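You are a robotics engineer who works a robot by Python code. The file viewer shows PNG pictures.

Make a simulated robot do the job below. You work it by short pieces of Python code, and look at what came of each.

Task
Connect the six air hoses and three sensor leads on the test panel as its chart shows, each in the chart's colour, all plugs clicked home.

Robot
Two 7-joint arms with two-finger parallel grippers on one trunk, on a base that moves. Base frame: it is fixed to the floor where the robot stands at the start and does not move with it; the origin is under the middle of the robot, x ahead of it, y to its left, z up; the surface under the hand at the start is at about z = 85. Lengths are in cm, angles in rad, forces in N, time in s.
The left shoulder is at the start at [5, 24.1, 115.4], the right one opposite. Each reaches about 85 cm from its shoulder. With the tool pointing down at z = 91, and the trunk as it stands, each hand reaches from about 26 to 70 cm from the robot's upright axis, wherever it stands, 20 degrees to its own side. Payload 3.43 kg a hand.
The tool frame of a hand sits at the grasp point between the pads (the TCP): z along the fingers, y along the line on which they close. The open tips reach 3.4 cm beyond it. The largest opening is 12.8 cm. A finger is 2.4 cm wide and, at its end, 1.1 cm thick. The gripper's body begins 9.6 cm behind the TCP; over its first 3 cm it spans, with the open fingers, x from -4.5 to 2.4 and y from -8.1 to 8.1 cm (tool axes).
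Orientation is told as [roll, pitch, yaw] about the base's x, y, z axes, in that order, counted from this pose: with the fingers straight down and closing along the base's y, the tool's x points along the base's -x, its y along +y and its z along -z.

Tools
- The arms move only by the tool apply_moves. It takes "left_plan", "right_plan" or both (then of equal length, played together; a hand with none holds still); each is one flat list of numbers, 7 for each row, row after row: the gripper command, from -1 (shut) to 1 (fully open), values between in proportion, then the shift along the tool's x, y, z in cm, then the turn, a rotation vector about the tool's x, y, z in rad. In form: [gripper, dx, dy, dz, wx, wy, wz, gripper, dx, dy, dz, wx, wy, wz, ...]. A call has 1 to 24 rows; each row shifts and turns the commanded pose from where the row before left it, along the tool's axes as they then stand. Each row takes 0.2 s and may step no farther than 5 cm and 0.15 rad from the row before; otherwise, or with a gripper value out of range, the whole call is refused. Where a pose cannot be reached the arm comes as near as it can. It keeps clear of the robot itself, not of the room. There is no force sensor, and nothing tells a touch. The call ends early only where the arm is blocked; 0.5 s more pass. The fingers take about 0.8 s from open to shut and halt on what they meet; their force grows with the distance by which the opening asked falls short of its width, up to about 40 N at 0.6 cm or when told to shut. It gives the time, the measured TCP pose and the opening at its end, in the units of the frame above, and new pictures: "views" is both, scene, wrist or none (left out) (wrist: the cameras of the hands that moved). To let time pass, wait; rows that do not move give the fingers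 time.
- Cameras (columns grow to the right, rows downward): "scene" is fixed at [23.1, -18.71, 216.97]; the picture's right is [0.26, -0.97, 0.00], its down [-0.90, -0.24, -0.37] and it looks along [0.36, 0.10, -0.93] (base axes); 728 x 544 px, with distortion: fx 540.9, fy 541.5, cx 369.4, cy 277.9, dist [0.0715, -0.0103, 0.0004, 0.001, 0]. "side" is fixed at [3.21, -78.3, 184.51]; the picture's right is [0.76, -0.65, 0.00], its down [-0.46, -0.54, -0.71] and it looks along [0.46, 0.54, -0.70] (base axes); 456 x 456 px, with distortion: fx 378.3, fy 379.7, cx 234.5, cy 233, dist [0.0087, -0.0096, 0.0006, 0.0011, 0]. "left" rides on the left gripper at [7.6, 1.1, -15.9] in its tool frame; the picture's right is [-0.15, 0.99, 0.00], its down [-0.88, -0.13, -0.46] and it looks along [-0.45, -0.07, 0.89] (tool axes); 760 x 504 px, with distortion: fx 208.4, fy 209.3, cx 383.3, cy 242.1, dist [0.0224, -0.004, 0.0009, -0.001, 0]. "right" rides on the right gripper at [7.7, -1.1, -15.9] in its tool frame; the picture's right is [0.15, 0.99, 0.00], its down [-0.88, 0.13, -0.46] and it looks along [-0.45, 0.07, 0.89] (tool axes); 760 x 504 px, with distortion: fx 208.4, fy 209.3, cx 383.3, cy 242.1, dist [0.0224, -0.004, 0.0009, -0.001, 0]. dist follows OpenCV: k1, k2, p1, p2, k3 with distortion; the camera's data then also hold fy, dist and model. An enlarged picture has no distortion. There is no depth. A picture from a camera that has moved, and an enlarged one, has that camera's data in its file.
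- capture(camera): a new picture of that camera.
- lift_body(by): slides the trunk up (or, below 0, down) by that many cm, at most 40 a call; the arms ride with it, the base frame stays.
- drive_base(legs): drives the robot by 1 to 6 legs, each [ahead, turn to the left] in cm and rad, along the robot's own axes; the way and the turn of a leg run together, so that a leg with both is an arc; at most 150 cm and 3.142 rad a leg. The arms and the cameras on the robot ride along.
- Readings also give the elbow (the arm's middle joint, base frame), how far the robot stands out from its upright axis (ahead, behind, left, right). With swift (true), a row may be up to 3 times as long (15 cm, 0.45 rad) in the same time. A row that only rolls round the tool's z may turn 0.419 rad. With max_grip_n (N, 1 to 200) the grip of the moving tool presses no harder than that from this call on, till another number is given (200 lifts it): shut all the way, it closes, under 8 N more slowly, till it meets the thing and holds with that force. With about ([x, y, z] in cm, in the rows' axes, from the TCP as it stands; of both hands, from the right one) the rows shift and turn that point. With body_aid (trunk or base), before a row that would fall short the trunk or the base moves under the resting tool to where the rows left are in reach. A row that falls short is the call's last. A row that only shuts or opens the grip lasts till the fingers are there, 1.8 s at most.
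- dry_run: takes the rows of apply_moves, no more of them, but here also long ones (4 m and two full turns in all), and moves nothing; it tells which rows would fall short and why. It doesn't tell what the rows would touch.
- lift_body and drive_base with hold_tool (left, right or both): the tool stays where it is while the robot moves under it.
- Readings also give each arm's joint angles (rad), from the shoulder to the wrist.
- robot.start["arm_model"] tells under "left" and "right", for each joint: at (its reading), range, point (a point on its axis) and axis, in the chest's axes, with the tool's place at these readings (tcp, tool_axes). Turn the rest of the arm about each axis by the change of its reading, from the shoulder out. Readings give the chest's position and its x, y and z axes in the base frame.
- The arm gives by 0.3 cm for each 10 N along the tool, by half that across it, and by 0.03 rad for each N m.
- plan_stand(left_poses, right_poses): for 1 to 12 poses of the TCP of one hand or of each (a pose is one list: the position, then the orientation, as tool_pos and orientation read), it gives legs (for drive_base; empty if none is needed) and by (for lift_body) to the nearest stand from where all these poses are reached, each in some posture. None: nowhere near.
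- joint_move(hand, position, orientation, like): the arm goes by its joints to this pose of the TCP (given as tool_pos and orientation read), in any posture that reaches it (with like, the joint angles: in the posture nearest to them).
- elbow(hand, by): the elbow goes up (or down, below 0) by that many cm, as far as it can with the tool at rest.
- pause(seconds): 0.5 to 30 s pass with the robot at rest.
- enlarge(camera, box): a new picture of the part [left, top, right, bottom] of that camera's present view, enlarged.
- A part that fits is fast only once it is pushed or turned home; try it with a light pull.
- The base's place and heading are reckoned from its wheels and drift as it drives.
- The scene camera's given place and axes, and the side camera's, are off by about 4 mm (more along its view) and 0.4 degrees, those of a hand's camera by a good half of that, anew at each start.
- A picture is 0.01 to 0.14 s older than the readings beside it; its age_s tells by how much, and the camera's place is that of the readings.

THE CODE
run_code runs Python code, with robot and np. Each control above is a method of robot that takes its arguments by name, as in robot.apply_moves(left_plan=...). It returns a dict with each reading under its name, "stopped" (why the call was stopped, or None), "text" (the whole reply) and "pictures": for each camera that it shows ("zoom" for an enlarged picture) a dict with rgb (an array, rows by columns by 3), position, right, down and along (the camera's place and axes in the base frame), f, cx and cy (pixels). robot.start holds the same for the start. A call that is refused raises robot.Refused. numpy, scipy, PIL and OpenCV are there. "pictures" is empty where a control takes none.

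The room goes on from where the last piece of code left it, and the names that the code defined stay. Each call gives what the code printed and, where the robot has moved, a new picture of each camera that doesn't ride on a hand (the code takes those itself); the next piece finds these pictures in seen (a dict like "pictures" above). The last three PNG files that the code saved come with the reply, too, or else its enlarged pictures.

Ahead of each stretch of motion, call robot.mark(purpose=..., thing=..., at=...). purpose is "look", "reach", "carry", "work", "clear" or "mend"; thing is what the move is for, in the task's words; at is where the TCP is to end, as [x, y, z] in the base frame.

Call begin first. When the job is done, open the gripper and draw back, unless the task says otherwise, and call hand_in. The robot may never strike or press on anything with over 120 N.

Request:
begin()

```text
The code runs in /workdir/runs/start0.
time_s: 0.0
left_tool_pos: [43.28, 7.74, 100.05]
left_orientation: [0.0, 0.0, 0.0]
left_width: 12.81
left_joint angles: [1.559, 0.424, -1.295, 1.733, 1.606, -1.84, 1.312]
left_elbow: [34.14, 34.9, 115.36]
right_tool_pos: [39.27, -19.99, 100.01]
right_orientation: [0.0, 0.0, 0.0]
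right_width: 12.81
right_joint angles: [1.351, 0.789, -1.023, 2.037, 1.606, -1.988, 1.211]
right_elbow: [28.06, -44.88, 111.53]
trunk travel left (down, up): [-32.5, 7.6]
robot x, y, heading: [-0.16, -0.18, 0.002]
stands out: [47.9, 28.0, 41.5, 51.9]
chest position: [0.07, -0.02, 115.48]
chest axes: [[1.0, 0.0, 0.0], [0.0, 1.0, 0.0], [0.0, 0.0, 1.0]]
at 0 s; pictures: scene, side
```

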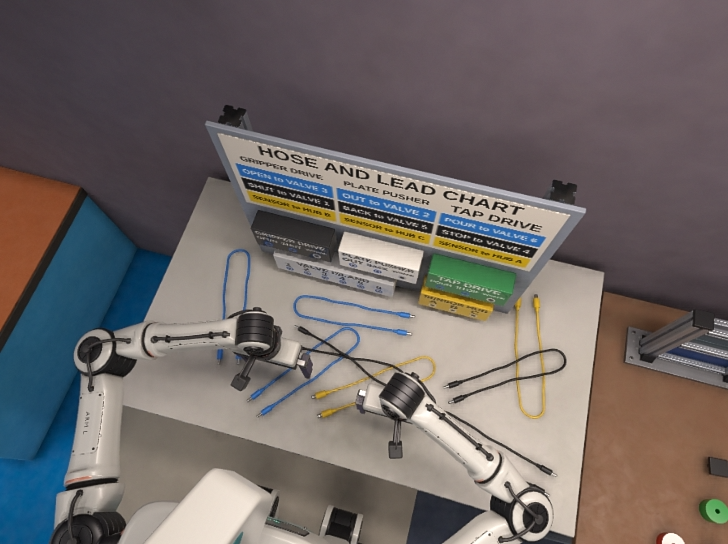

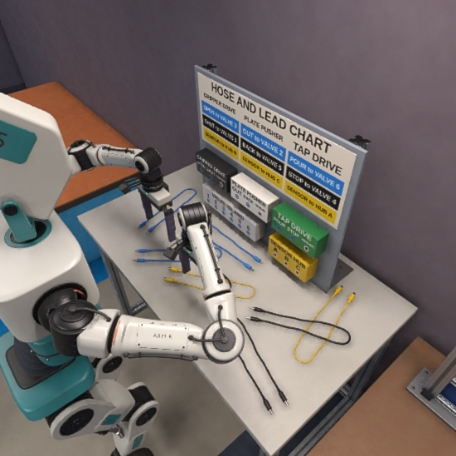

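```python
import cv2, json
from PIL import Image
print(robot.start.keys())
print(robot.start['text'])
def save(p,name):
    Image.fromarray(p['rgb']).save(name)
r=robot.enlarge(camera='scene',box=[200,100,600,340])
print(r['text']); print({k:(v if k!='rgb' else v.shape) for k,v in r['pictures']['zoom'].items()})
save(r['pictures']['zoom'],'a.png')
r=robot.enlarge(camera='side',box=[180,130,360,310]); save(r['pictures']['zoom'],'b.png')
r=robot.enlarge(camera='scene',box=[190,230,600,500]); save(r['pictures']['zoom'],'c.png')
print(robot.start['arm_model'])
```

```text
dict_keys(['stopped', 'text', 'time_s', 'left_tool_pos', 'left_orientation', 'left_width', 'left_joint angles', 'left_elbow', 'right_tool_pos', 'right_orientation', 'right_width', 'right_joint angles', 'right_elbow', 'trunk travel left (down, up)', 'robot x, y, heading', 'stands out', 'chest position', 'chest axes', 'pictures', 'arm_model'])
time_s: 0.0
left_tool_pos: [43.28, 7.74, 100.05]
left_orientation: [0.0, 0.0, 0.0]
left_width: 12.81
left_joint angles: [1.559, 0.424, -1.295, 1.733, 1.606, -1.84, 1.312]
left_elbow: [34.14, 34.9, 115.36]
right_tool_pos: [39.27, -19.99, 100.01]
right_orientation: [0.0, 0.0, 0.0]
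right_width: 12.81
right_joint angles: [1.351, 0.789, -1.023, 2.037, 1.606, -1.988, 1.211]
right_elbow: [28.06, -44.88, 111.53]
trunk travel left (down, up): [-32.5, 7.6]
robot x, y, heading: [-0.16, -0.18, 0.002]
stands out: [47.9, 28.0, 41.5, 51.9]
chest position: [0.07, -0.02, 115.48]
chest axes: [[1.0, 0.0, 0.0], [0.0, 1.0, 0.0], [0.0, 0.0, 1.0]]
1.84 times; it has an f, cx and cy of its own
{'position': array([ 23.1 , -18.71, 216.97]), 'right': array([ 0.2601, -0.9656,  0.    ]), 'down': array([-0.8964, -0.2414, -0.3718]), 'along': array([ 0.359 ,  0.0967, -0.9283]), 'f': 995.3, 'cx': 309.5, 'cy': 376.7, 'age_s': 0.052, 'rgb': (543, 728, 3)}
{'left': {'at': [1.55875, 0.42499, -1.29538, 1.73381, 1.60483, -1.83923, 1.31284], 'range': [[-1.15192, 2.96706], [-0.40143, 2.56563], [-2.56563, 2.56563], [0.03491, 2.51327], [-2.86234, 2.86234], [-2.00713, 2.00713], [-3.00197, 3.00197]], 'point': [[5.0, 17.68, 0.0], [5.0, 24.12, 0.0], [13.47, 27.95, -0.1], [34.04, 35.14, 0.2], [38.34, 26.72, 2.81], [43.37, 7.71, 8.22], [43.37, 7.71, 2.72]], 'axis': [[0.0, -1.0, 0.0], [0.012, 0.0, 0.9999], [-0.911, -0.4122, 0.0109], [0.1006, -0.2477, -0.9636], [-0.2468, 0.932, -0.2654], [-0.9667, -0.2559, 0.0003], [0.0002, 0.0002, 1.0]], 'slides': [False, False, False, False, False, False, False], 'tcp': [43.37, 7.7, -15.38], 'tool_axes': [[-1.0, -0.0008, 0.0002], [-0.0008, 1.0, -0.0002], [-0.0002, -0.0002, -1.0]]}, 'right': {'at': [1.35176, 0.78976, -1.02364, 2.03645, 1.60553, -1.98776, 1.21073], 'range': [[-1.15192, 2.96706], [-0.40143, 2.56563], [-2.56563, 2.56563], [0.03491, 2.51327], [-2.86234, 2.86234], [-2.00713, 2.00713], [-3.00197, 3.00197]], 'point': [[5.0, -17.67, 0.0], [5.0, -24.11, 0.0], [11.39, -30.72, -1.42], [27.71, -44.93, -3.99], [32.66, -37.44, -0.04], [39.22, -19.98, 8.21],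 [39.22, -19.98, 2.71]], 'axis': [[0.0, -1.0, 0.0], [-0.2173, 0.0, -0.9761], [0.6872, -0.7102, -0.153], [-0.1751, -0.3663, 0.9139], [0.3215, 0.8561, 0.4047], [0.9361, -0.3518, 0.0004], [0.0003, -0.0004, -1.0]], 'slides': [False, False, False, False, False, False, False], 'tcp': [39.23, -19.99, -15.39], 'tool_axes': [[-1.0, -0.0006, -0.0003], [-0.0006, 1.0, -0.0004], [0.0003, -0.0004, -1.0]]}}
at 0 s; pictures: a.png, b.png, c.png
```

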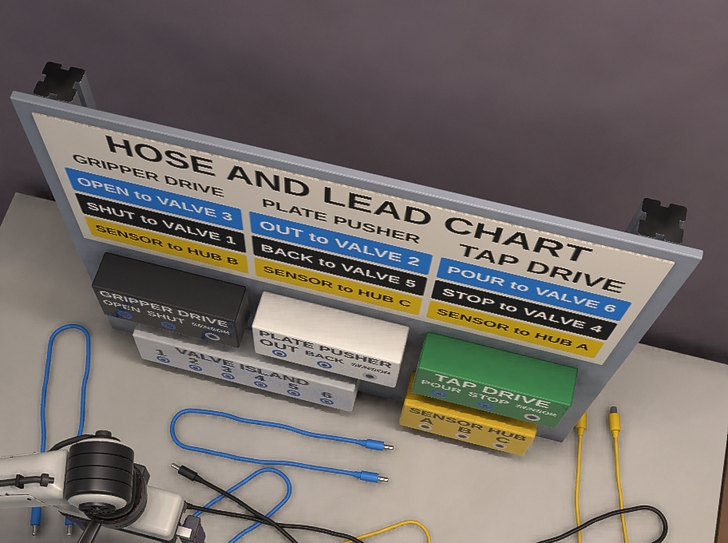

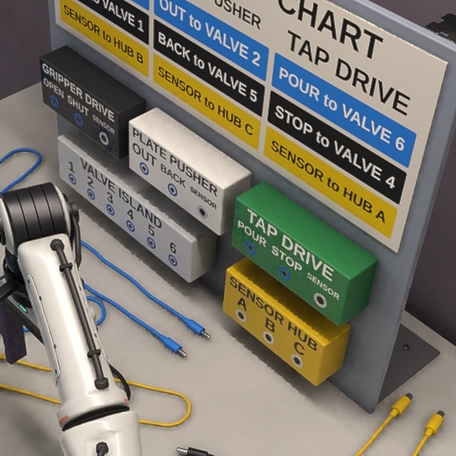

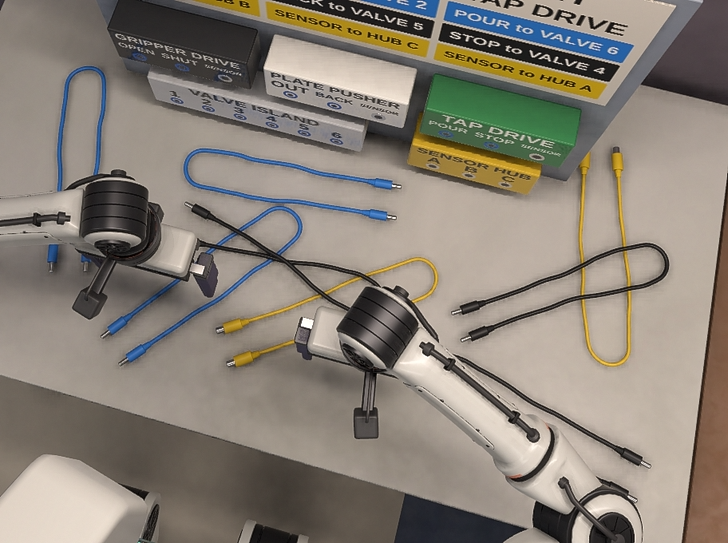

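```python
rl=robot.capture(camera='left'); rr=robot.capture(camera='right')
save(rl['pictures']['left'],'a.png'); save(rr['pictures']['right'],'b.png')
print(rl['text']); print({k:(v if k!='rgb' else v.shape) for k,v in rl['pictures']['left'].items()})
print({k:(v if k!='rgb' else v.shape) for k,v in robot.start['pictures']['scene'].items()})
r=robot.enlarge(camera='side',box=[100,170,380,450]); save(r['pictures']['zoom'],'c.png')
```

```text
taken
{'position': array([ 35.71,   8.7 , 115.88]), 'right': array([ 1.459e-01,  9.893e-01, -7.000e-04]), 'down': array([ 0.8808, -0.1296,  0.4554]), 'along': array([ 0.4505, -0.0669, -0.8903]), 'f': 208.4, 'cx': 383.3, 'cy': 242.1, 'fy': 209.3, 'dist': array([ 0.0224, -0.004 ,  0.0009, -0.001 ,  0.    ]), 'model': 'radial', 'age_s': 0.054, 'rgb': (504, 760, 3)}
{'position': array([ 23.1 , -18.71, 216.97]), 'right': array([ 0.2601, -0.9656,  0.    ]), 'down': array([-0.8964, -0.2414, -0.3718]), 'along': array([ 0.359 ,  0.0967, -0.9283]), 'f': 540.9, 'cx': 369.4, 'cy': 277.9, 'fy': 541.5, 'dist': array([ 0.0715, -0.0103,  0.0004,  0.001 ,  0.    ]), 'model': 'radial', 'age_s': 0.052, 'rgb': (544, 728, 3)}
at 0 s; pictures: a.png, b.png, c.png
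```

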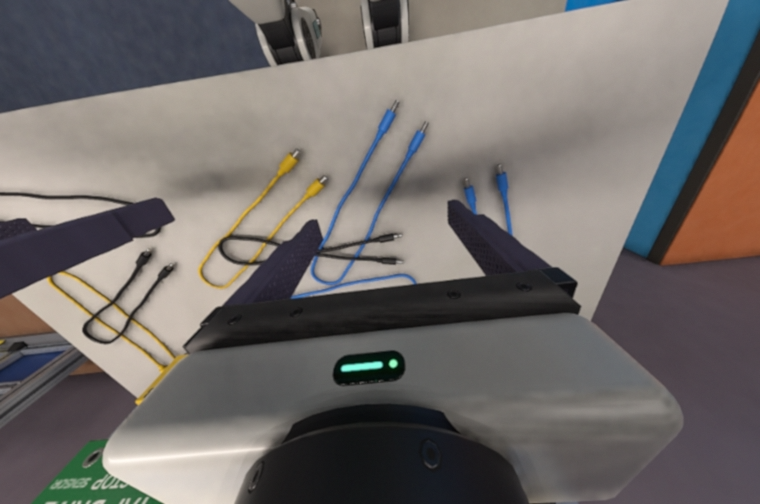

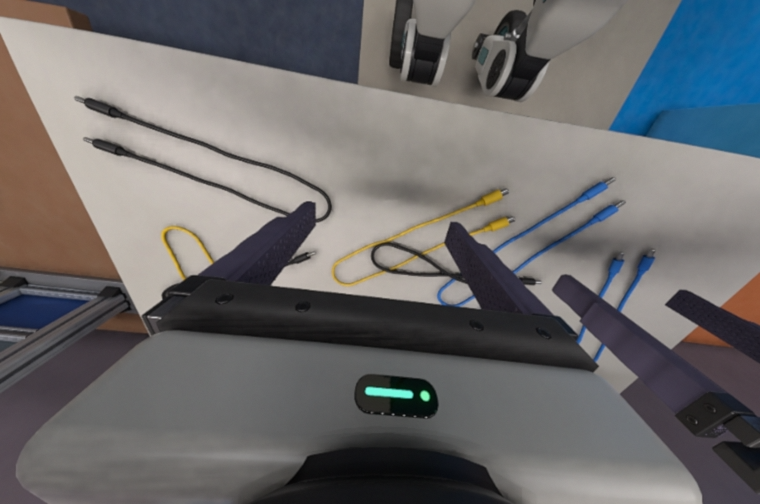

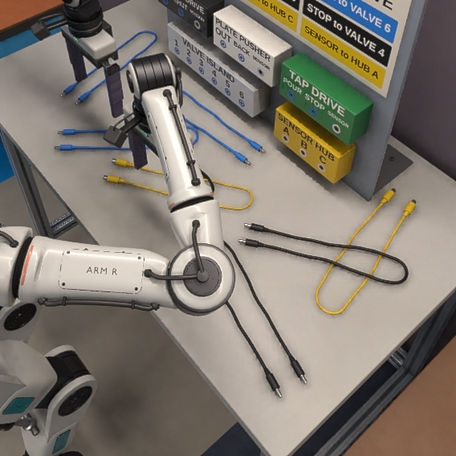

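```python
r=robot.enlarge(camera='scene',box=[100,170,340,440]); save(r['pictures']['zoom'],'a.png')
r=robot.enlarge(camera='scene',box=[420,240,728,544]); save(r['pictures']['zoom'],'b.png')
r=robot.enlarge(camera='side',box=[60,130,240,310]); save(r['pictures']['zoom'],'c.png')
```

```text
at 0 s; pictures: a.png, b.png, c.png
```

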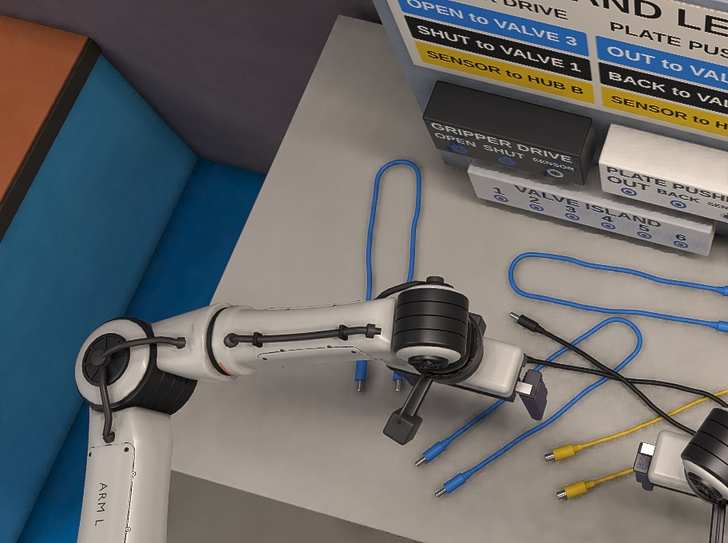

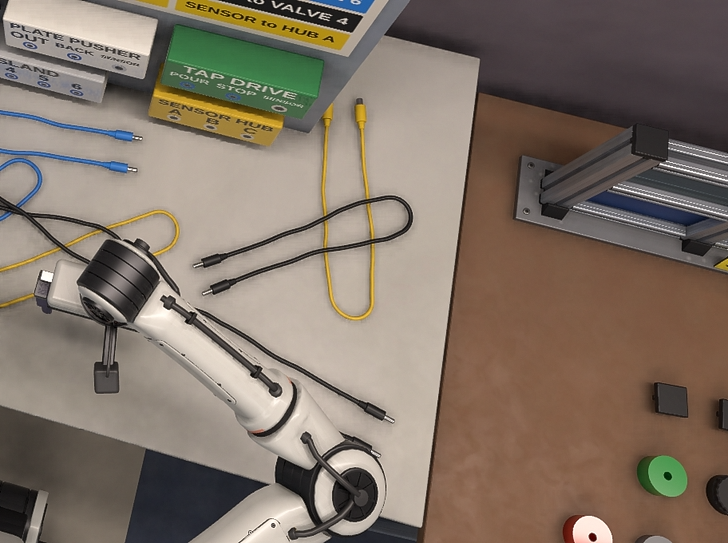

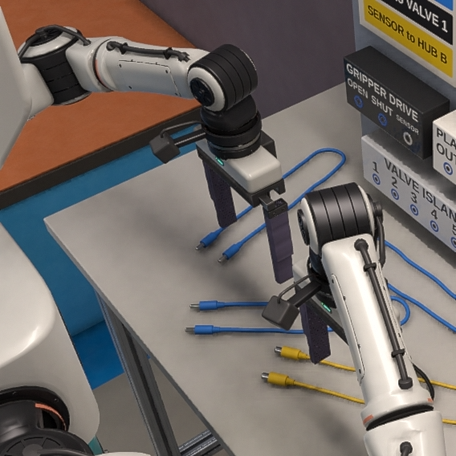

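```python
def proj(p,P):
    P=np.asarray(P,float); d=P-p['position']
    z=d@p['along']; x=d@p['right']/z; y=d@p['down']/z
    if 'dist' in p:
        k1,k2,p1,p2,k3=p['dist']; r2=x*x+y*y; s=1+k1*r2+k2*r2*r2+k3*r2**3
        x,y=x*s+2*p1*x*y+p2*(r2+2*x*x), y*s+p1*(r2+2*y*y)+2*p2*x*y
    return np.stack([p['cx']+p['f']*x,p['cy']+p.get('fy',p['f'])*y],-1)
def ray(p,uv):
    x=(uv[0]-p['cx'])/p['f']; y=(uv[1]-p['cy'])/p.get('fy',p['f'])
    if 'dist' in p:
        k1,k2,p1,p2,k3=p['dist']; x0,y0=x,y
        for i in range(30):
            r2=x*x+y*y; s=1+k1*r2+k2*r2*r2+k3*r2**3
            x=(x0-(2*p1*x*y+p2*(r2+2*x*x)))/s; y=(y0-(p1*(r2+2*y*y)+2*p2*x*y))/s
    d=p['along']+x*p['right']+y*p['down']; return d/np.linalg.norm(d)
def hit(p,uv,ax,val):
    d=ray(p,uv); return p['position']+d*(val-p['position'][ax])/d[ax]
def tri(obs):
    A=np.zeros((3,3));b=np.zeros(3)
    for p,uv in obs:
        d=ray(p,uv);M=np.eye(3)-np.outer(d,d);A+=M;b+=M@p['position']
    X=np.linalg.solve(A,b)
    return X,[np.round(proj(p,X)-np.array(uv),1) for p,uv in obs]
def ortho(p,z=85.3,xr=(20,95),yr=(-75,55),s=7,grid=True):
    xs=np.arange(xr[1],xr[0],-1/s); ys=np.arange(yr[1],yr[0],-1/s)
    X,Y=np.meshgrid(xs,ys,indexing='ij'); P=np.stack([X,Y,np.full_like(X,z)],-1)
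    uv=proj(p,P).astype(np.float32)
    d=P-p['position']; zz=d@p['along']; rr_=np.hypot(d@p['right'],d@p['down'])/np.maximum(zz,1e-6)
    uv[(zz<=0)|(rr_>2.3)]=-1
    im=cv2.remap(p['rgb'],uv[...,0],uv[...,1],cv2.INTER_CUBIC)
    if grid:
        for x in range(int(np.ceil(xr[0]/10))*10,int(xr[1]),10):
            r_=int((xr[1]-x)*s); cv2.line(im,(0,r_),(12,r_),(255,0,0),1); cv2.putText(im,str(x),(12,r_+4),0,0.4,(255,0,0),1)
        for y in range(int(np.ceil(yr[0]/10))*10,int(yr[1]),10):
            c=int((yr[1]-y)*s); cv2.line(im,(c,0),(c,12),(255,0,0),1); cv2.putText(im,str(y),(c-8,24),0,0.4,(255,0,0),1)
    return im
S0=robot.start['pictures']['scene']; D0=robot.start['pictures']['side']; L0=rl['pictures']['left']; R0=rr['pictures']['right']
Image.fromarray(np.vstack([ortho(S0),ortho(D0)])).save('a.png')
Image.fromarray(np.vstack([ortho(L0),ortho(R0)])).save('b.png')
```

```text
at 0 s; pictures: a.png, b.png
```

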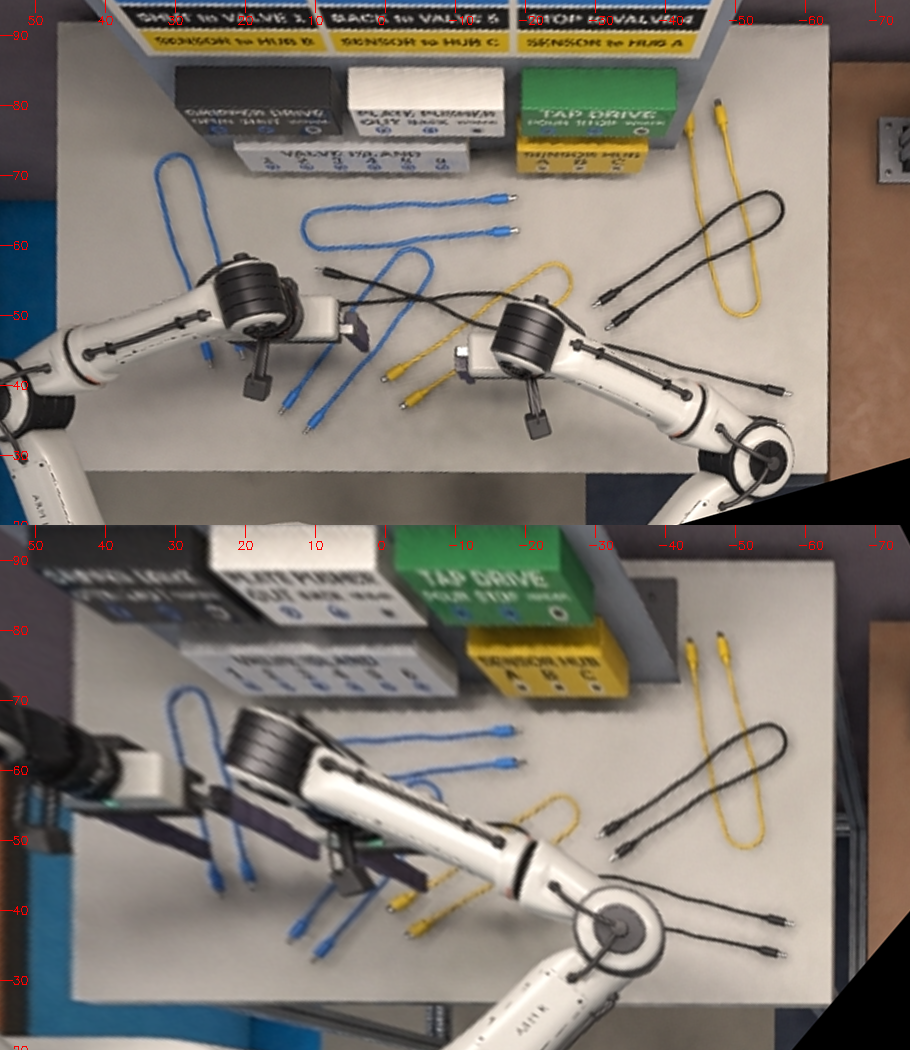

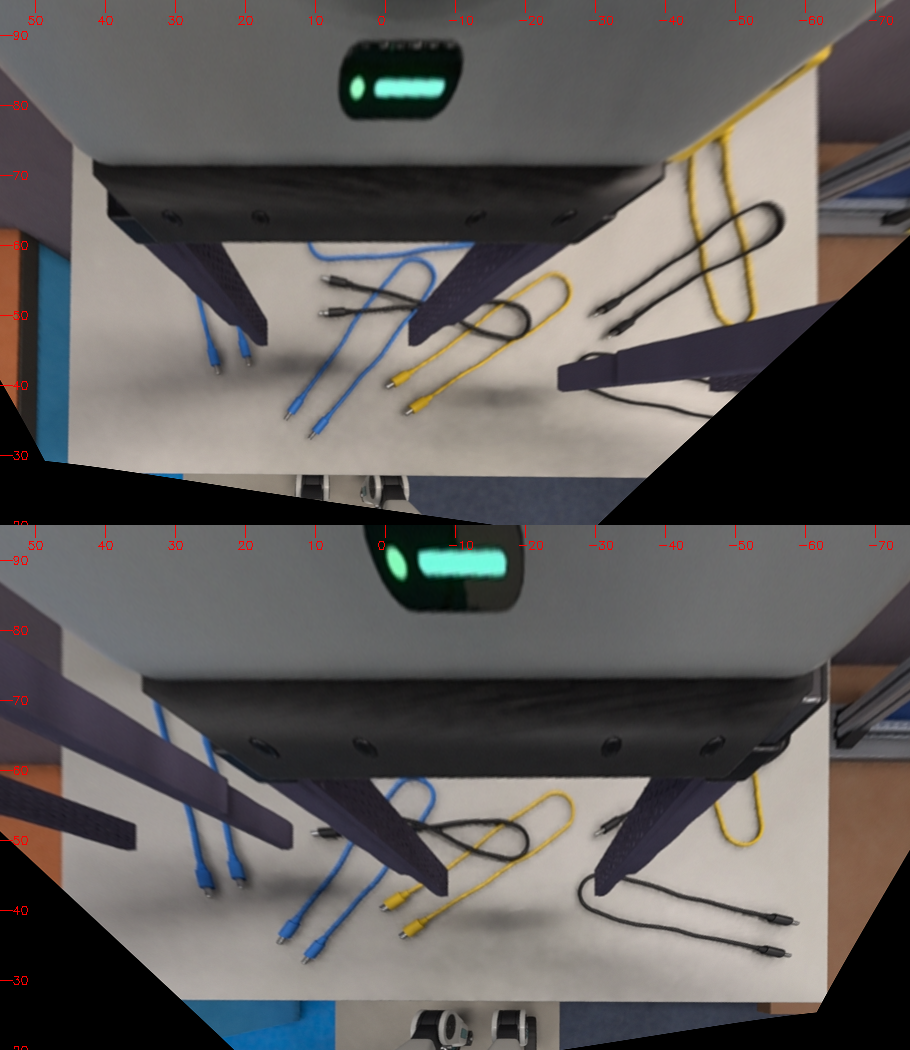

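```python
def zoom(cam,box):
    return robot.enlarge(camera=cam,box=[int(b) for b in box])['pictures']['zoom']
def sheet(ims,name,cols=2):
    ims=[i['rgb'] if isinstance(i,dict) else i for i in ims]
    h=max(i.shape[0] for i in ims); w=max(i.shape[1] for i in ims)
    rows=(len(ims)+cols-1)//cols
    o=np.zeros((rows*h,cols*w,3),np.uint8)
    for k,i in enumerate(ims):
        o[(k//cols)*h:(k//cols)*h+i.shape[0],(k%cols)*w:(k%cols)*w+i.shape[1]]=i
    Image.fromarray(o).save(name)
sheet([zoom('side',b) for b in ([0,0,228,228],[228,0,456,228],[0,228,228,456],[228,228,456,456])],'a.png')
sheet([zoom('scene',b) for b in ([0,60,364,332],[364,60,728,332],[0,272,364,544],[364,272,728,544])],'b.png')
```

```text
at 0 s; pictures: a.png, b.png
```

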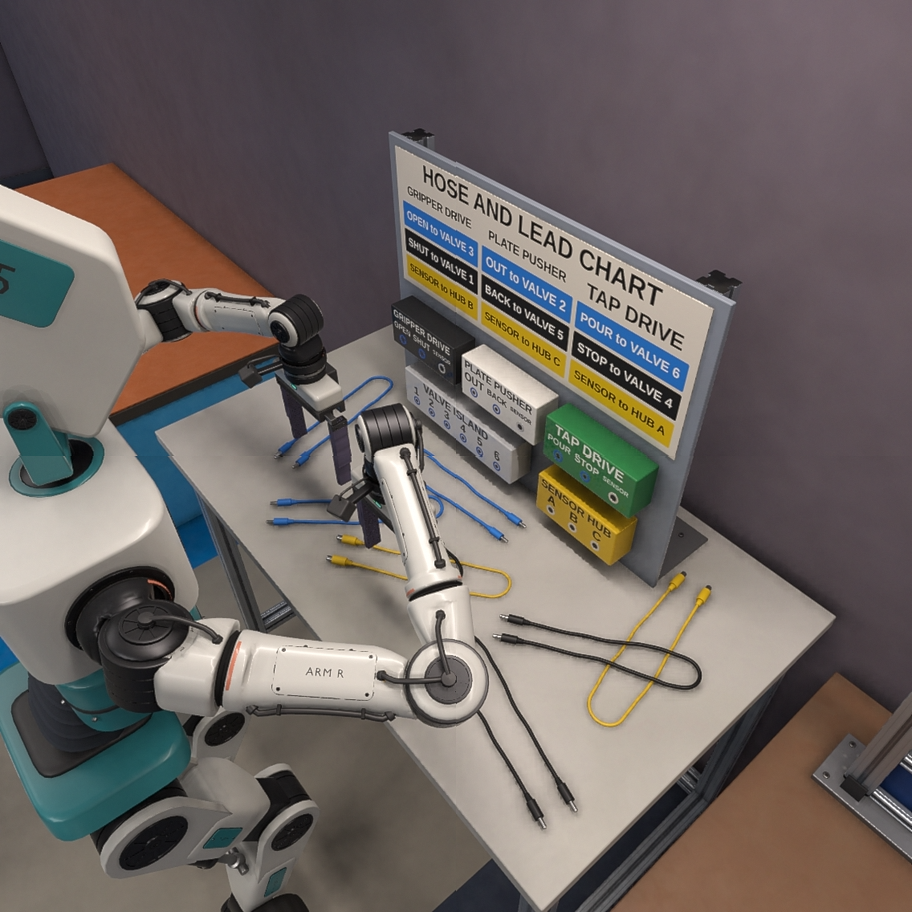

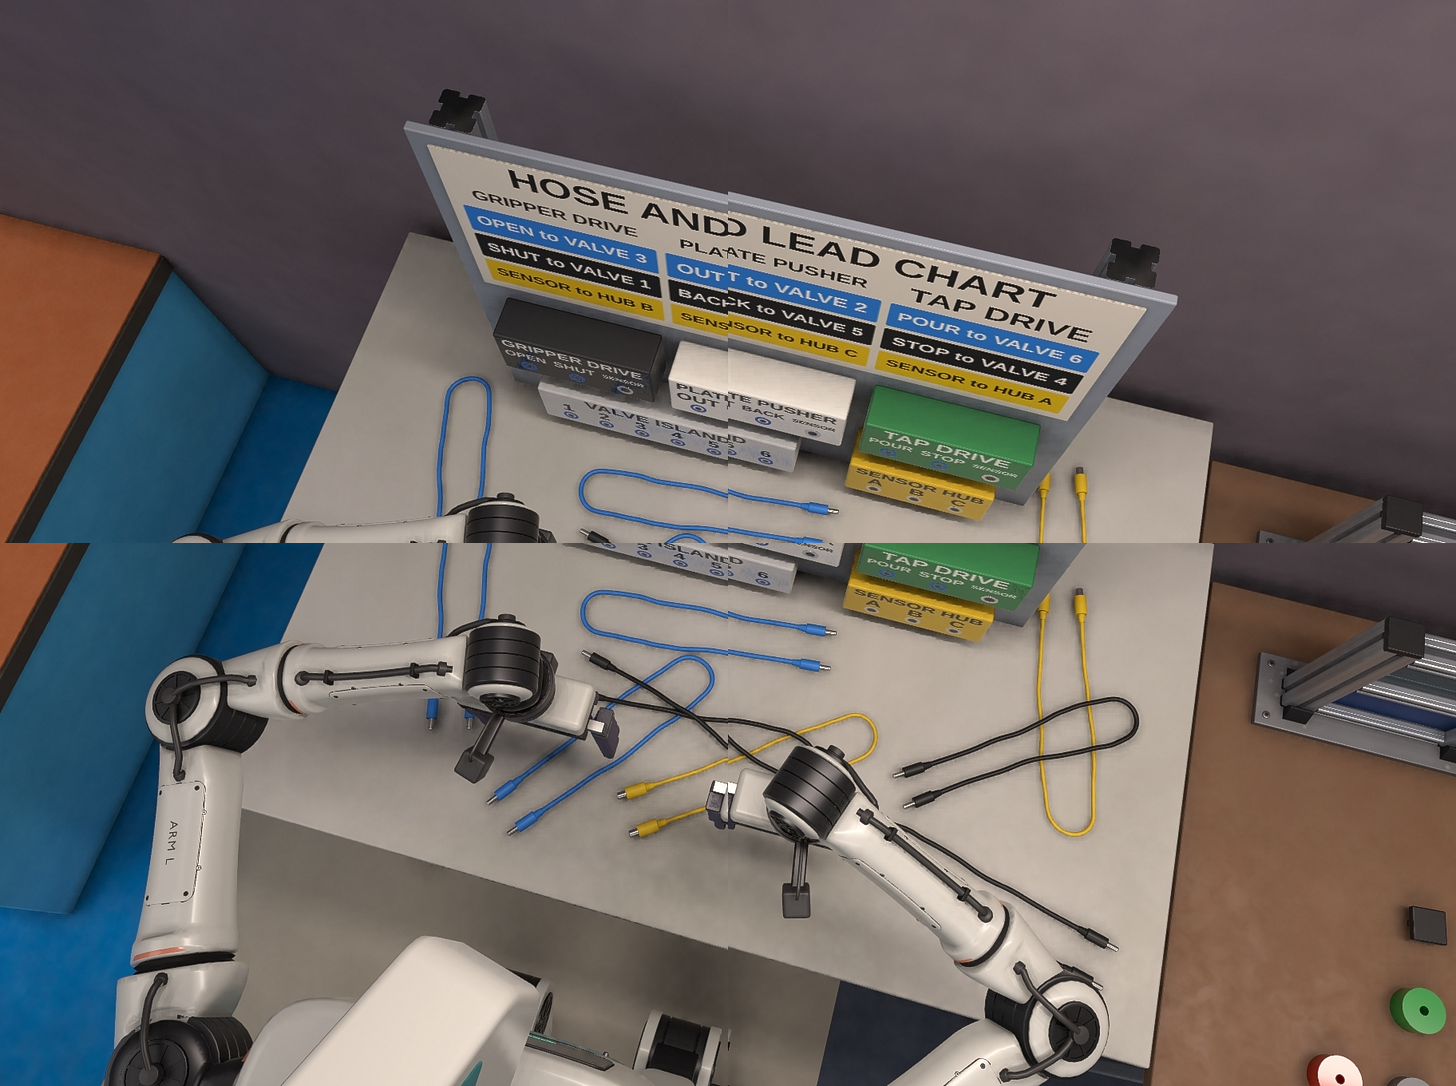

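```python
import time
zs=[zoom('scene',b) for b in ([245,205,375,302],[325,225,455,322],[405,245,535,342])]
zd=[zoom('side',b) for b in ([188,150,268,230],[200,170,280,250],[255,205,335,285])]
sheet(zs,'a.png'); sheet(zd,'b.png',3)
```

```text
at 0 s; pictures: a.png, b.png
```

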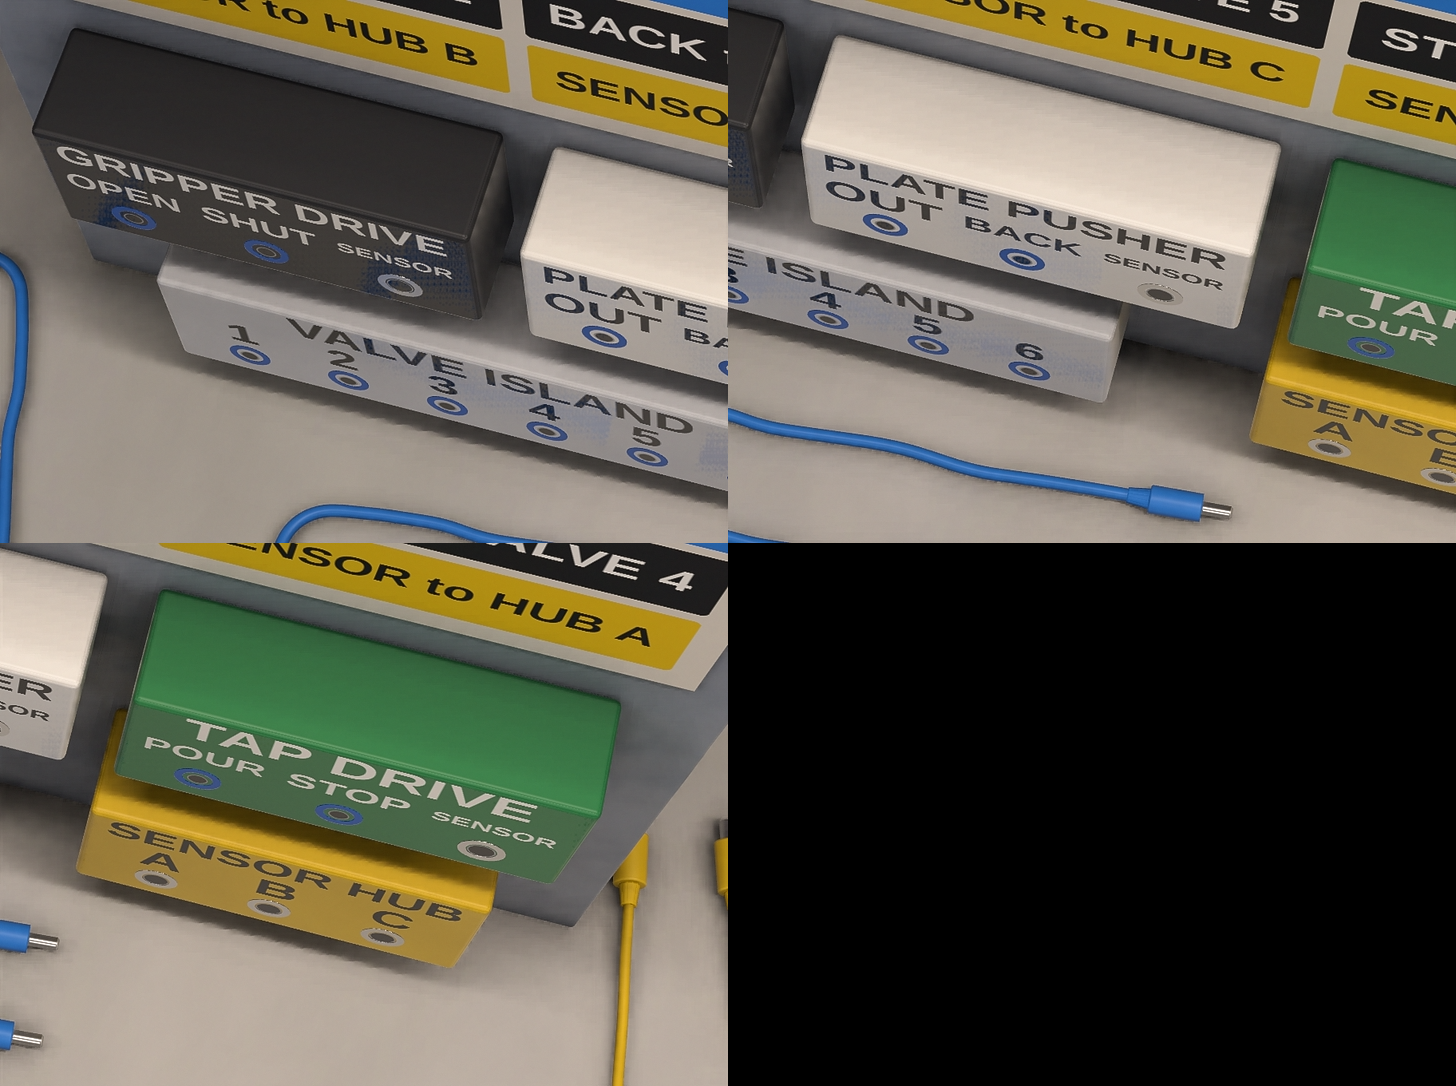

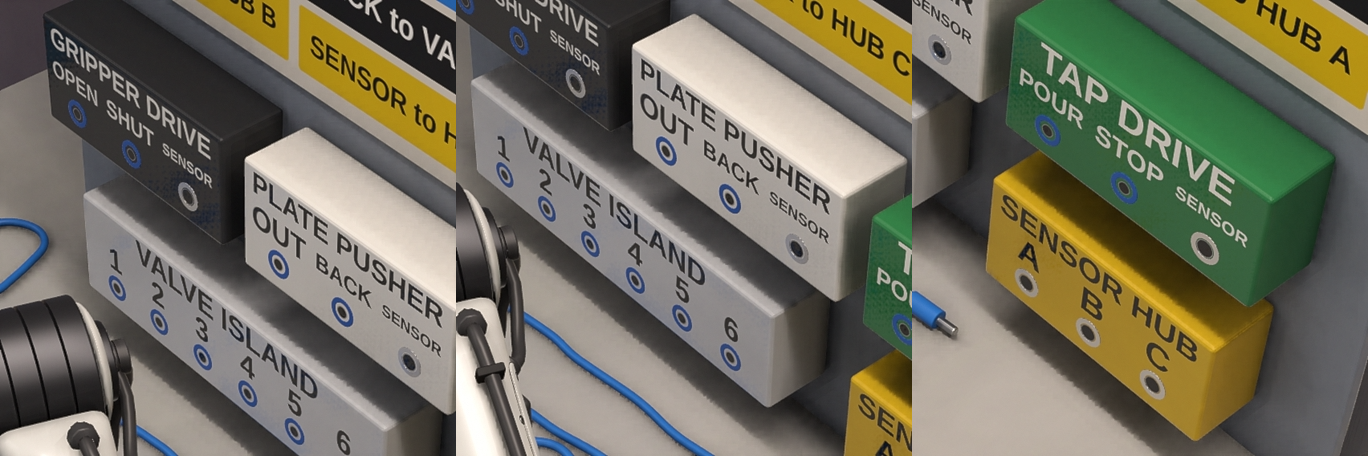

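```python
np.set_printoptions(precision=2,suppress=True,linewidth=160)
obsS={'OPEN':(0,133,217),'SHUT':(0,266,251),'GS':(0,401,285),'OUT':(1,885-728,224),'BACK':(1,1021-728,259),'PS':(1,1160-728,294),
'POUR':(2,197,779-543),'STOP':(2,339,814-543),'TS':(2,482,850-543),'V1':(0,250,355),'V2':(0,348,380),'V3':(0,447,405),'V4':(0,546,431),'V5':(0,647,456),'V6':(1,1029-728,370),
'A':(2,156,879-543),'B':(2,269,908-543),'C':(2,383,938-543)}
obsD={'OPEN':(0,78,113),'SHUT':(0,131,154),'GS':(0,188,196),'OUT':(1,666-456,151),'BACK':(1,730-456,199),'PS':(1,797-456,249),
'POUR':(2,1047-912,130),'STOP':(2,1124-912,188),'TS':(2,1204-912,248),'V1':(0,117,288),'V2':(0,159,322),'V3':(0,203,357),'V4':(0,247,394),'V5':(0,294,432),'V6':(1,731-456,357),
'A':(2,1026-912,282),'B':(2,1088-912,332),'C':(2,1153-912,384)}
PORT0={}
for k in obsS:
    a=obsS[k];b=obsD[k]
    X,e=tri([(zs[a[0]],a[1:]),(zd[b[0]],b[1:])]);PORT0[k]=X;print(k,X,e)
def zoomat(cam,p,P,half):
    uv=proj(p,P); H,W=p['rgb'].shape[:2]; hh=half*H/W
    u=np.clip(uv[0],half,W-half); v=np.clip(uv[1],hh,H-hh)
    return zoom(cam,[u-half,v-hh,u+half,v+hh])
sheet([zoomat('scene',S0,P,50) for P in ([64,-17,85.6],[37,5,85.6],[50,-32,85.6],[77,-46,85.6])],'a.png')
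sheet([zoomat('left',L0,P,60) for P in ([45,22,85.6],[36,11,85.6],[53,7,85.6],[39,-3,85.6])],'b.png')
```

```text
OPEN [ 69.75  18.44 101.65] [array([-2. ,  2.4]), array([ 1.9, -0.8])]
SHUT [ 69.63  12.55 101.74] [array([-2.8,  3.4]), array([ 2.7, -1.1])]
GS [ 69.53   6.61 101.9 ] [array([-3. ,  3.6]), array([ 2.9, -1.3])]
OUT [ 69.48  -2.14 101.91] [array([-3.5,  4.2]), array([ 3.5, -1.5])]
BACK [ 69.43  -7.96 101.94] [array([-3.4,  4. ]), array([ 3.5, -1.5])]
PS [ 69.33 -13.83 102.07] [array([-3.8,  4.5]), array([ 4. , -1.7])]
POUR [ 69.17 -22.6  102.28] [array([-4.1,  4.7]), array([ 4.4, -1.9])]
STOP [ 69.15 -28.43 102.28] [array([-4.7,  5.2]), array([ 5. , -2.1])]
TS [ 69.04 -34.22 102.43] [array([-5.3,  5.8]), array([ 5.8, -2.4])]
V1 [69.65 15.08 88.95] [array([-2.3,  2.8]), array([ 2.3, -0.9])]
V2 [69.61 10.37 88.99] [array([-2.5,  3. ]), array([ 2.5, -1. ])]
V3 [69.59  5.64 89.05] [array([-2.5,  3. ]), array([ 2.5, -1. ])]
V4 [69.5   0.96 89.07] [array([-2.9,  3.5]), array([ 3. , -1.2])]
V5 [69.48 -3.77 89.12] [array([-3.3,  4. ]), array([ 3.5, -1.4])]
V6 [69.44 -8.51 89.26] [array([-3. ,  3.6]), array([ 3.2, -1.3])]
A [ 69.19 -22.31  89.56] [array([-3.7,  4.3]), array([ 4.1, -1.7])]
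B [ 69.15 -27.42  89.61] [array([-3.8,  4.4]), array([ 4.2, -1.7])]
C [ 69.07 -32.54  89.71] [array([-3.6,  4.1]), array([ 4.1, -1.6])]
at 0 s; pictures: a.png, b.png
```

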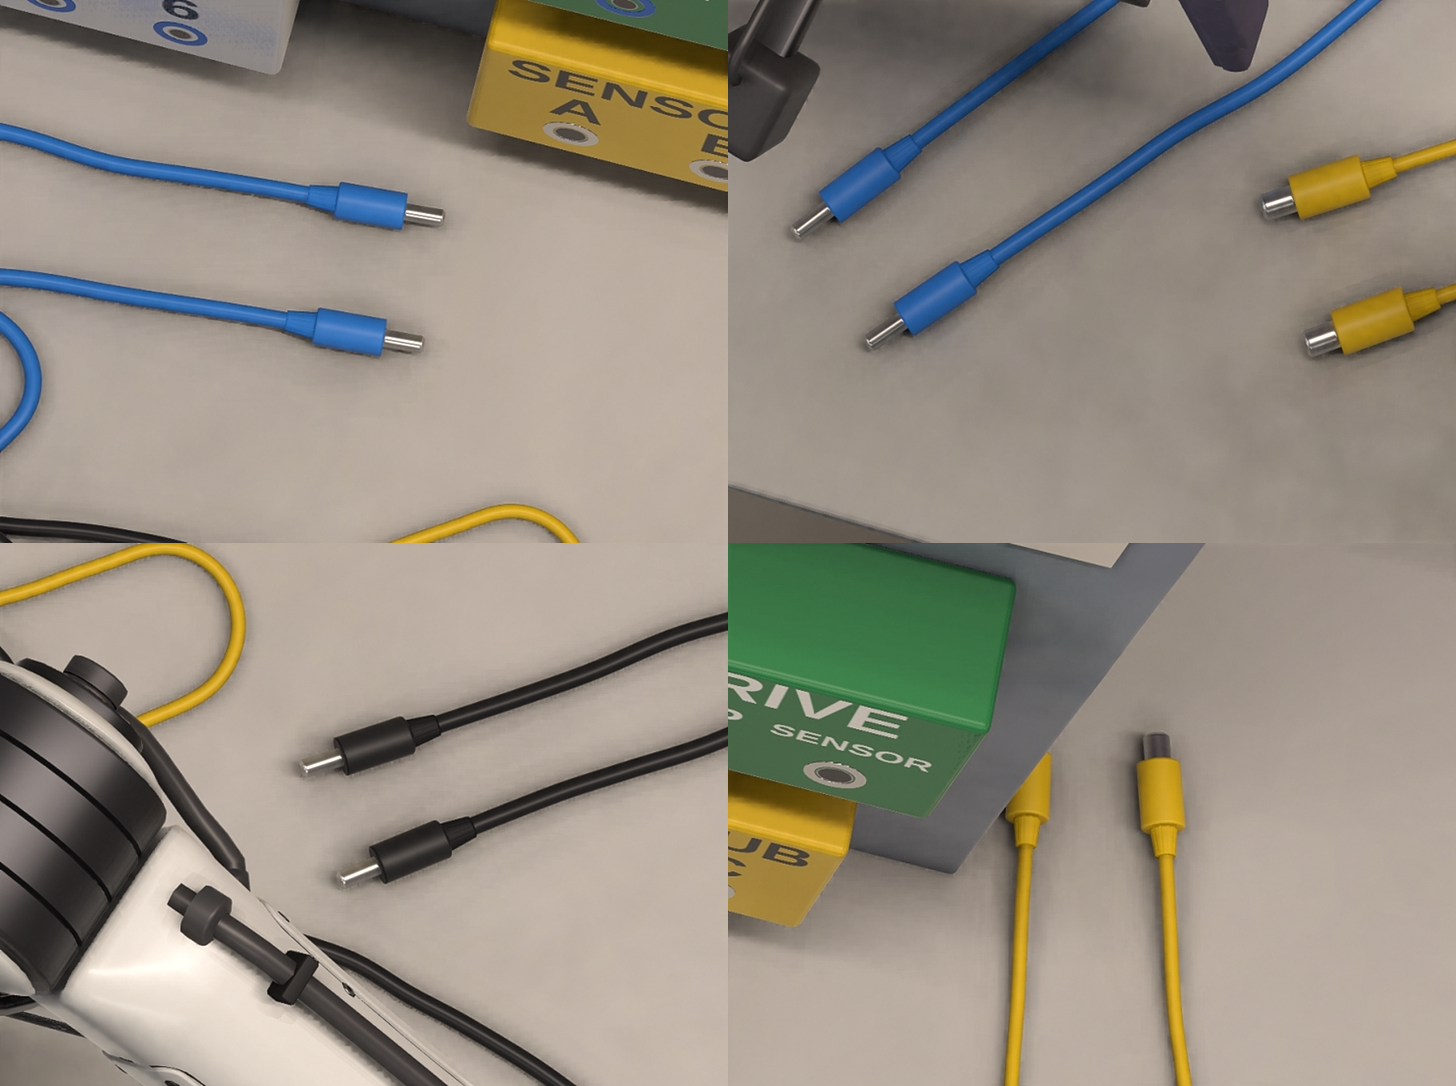

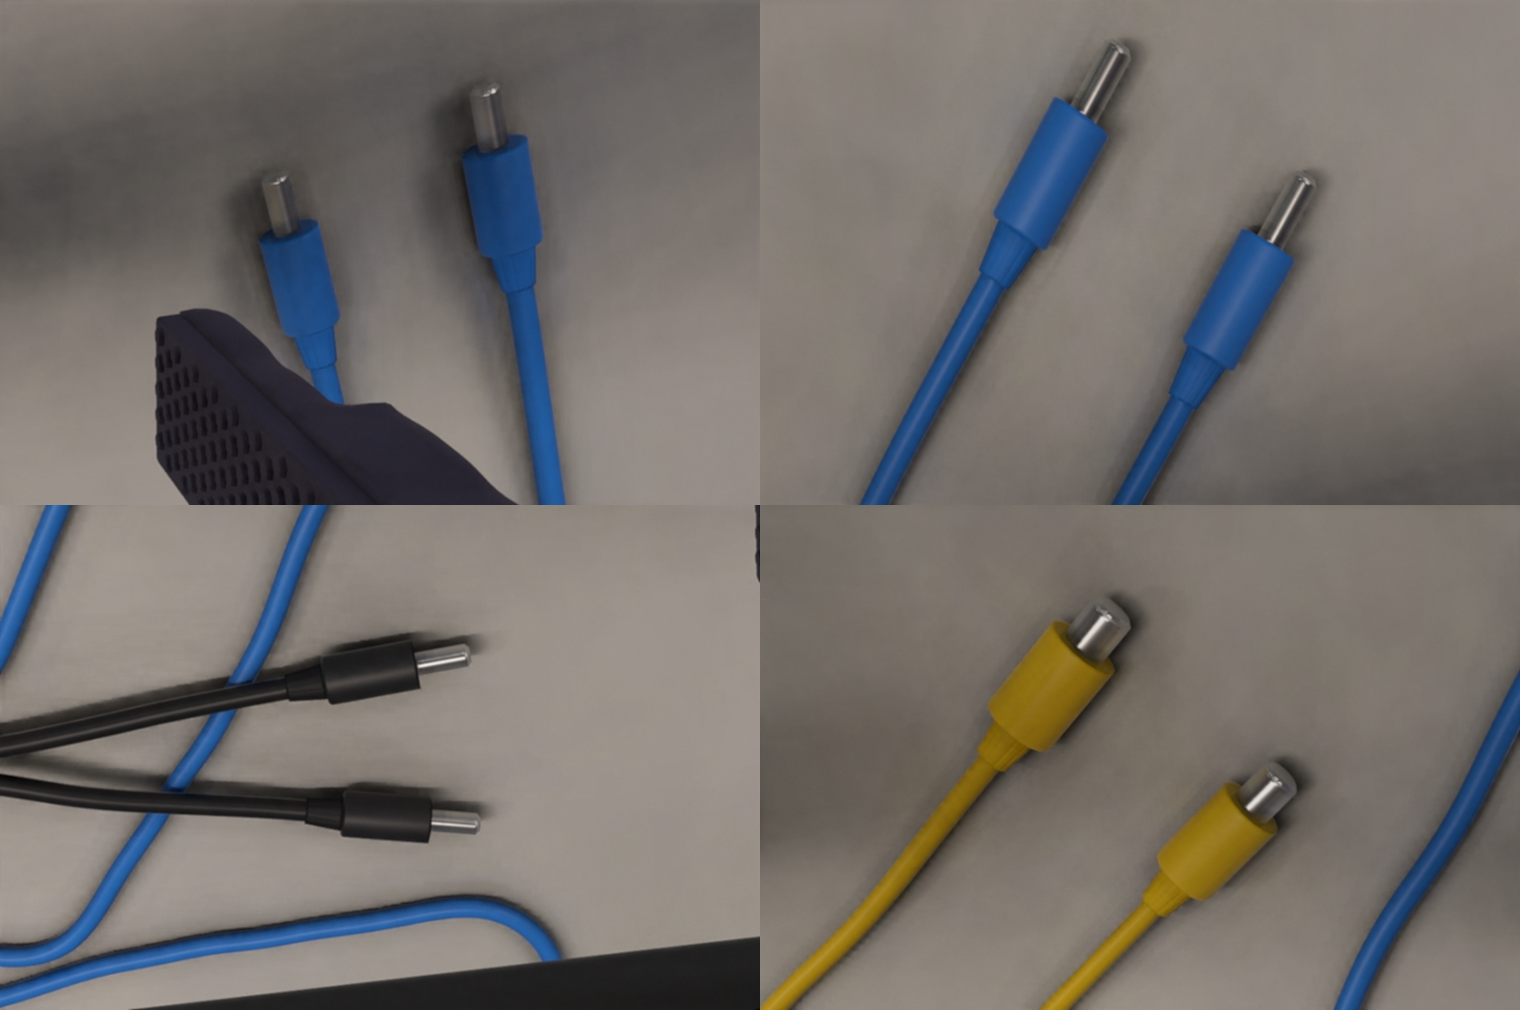

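```python
sheet([zoom('left',b) for b in ([0,0,380,252],[380,0,760,252],[0,252,380,504],[380,252,760,504])],'a.png')
sheet([zoom('right',b) for b in ([0,0,380,252],[380,0,760,252],[0,252,380,504],[380,252,760,504])],'b.png')
```

```text
at 0 s; pictures: a.png, b.png
```

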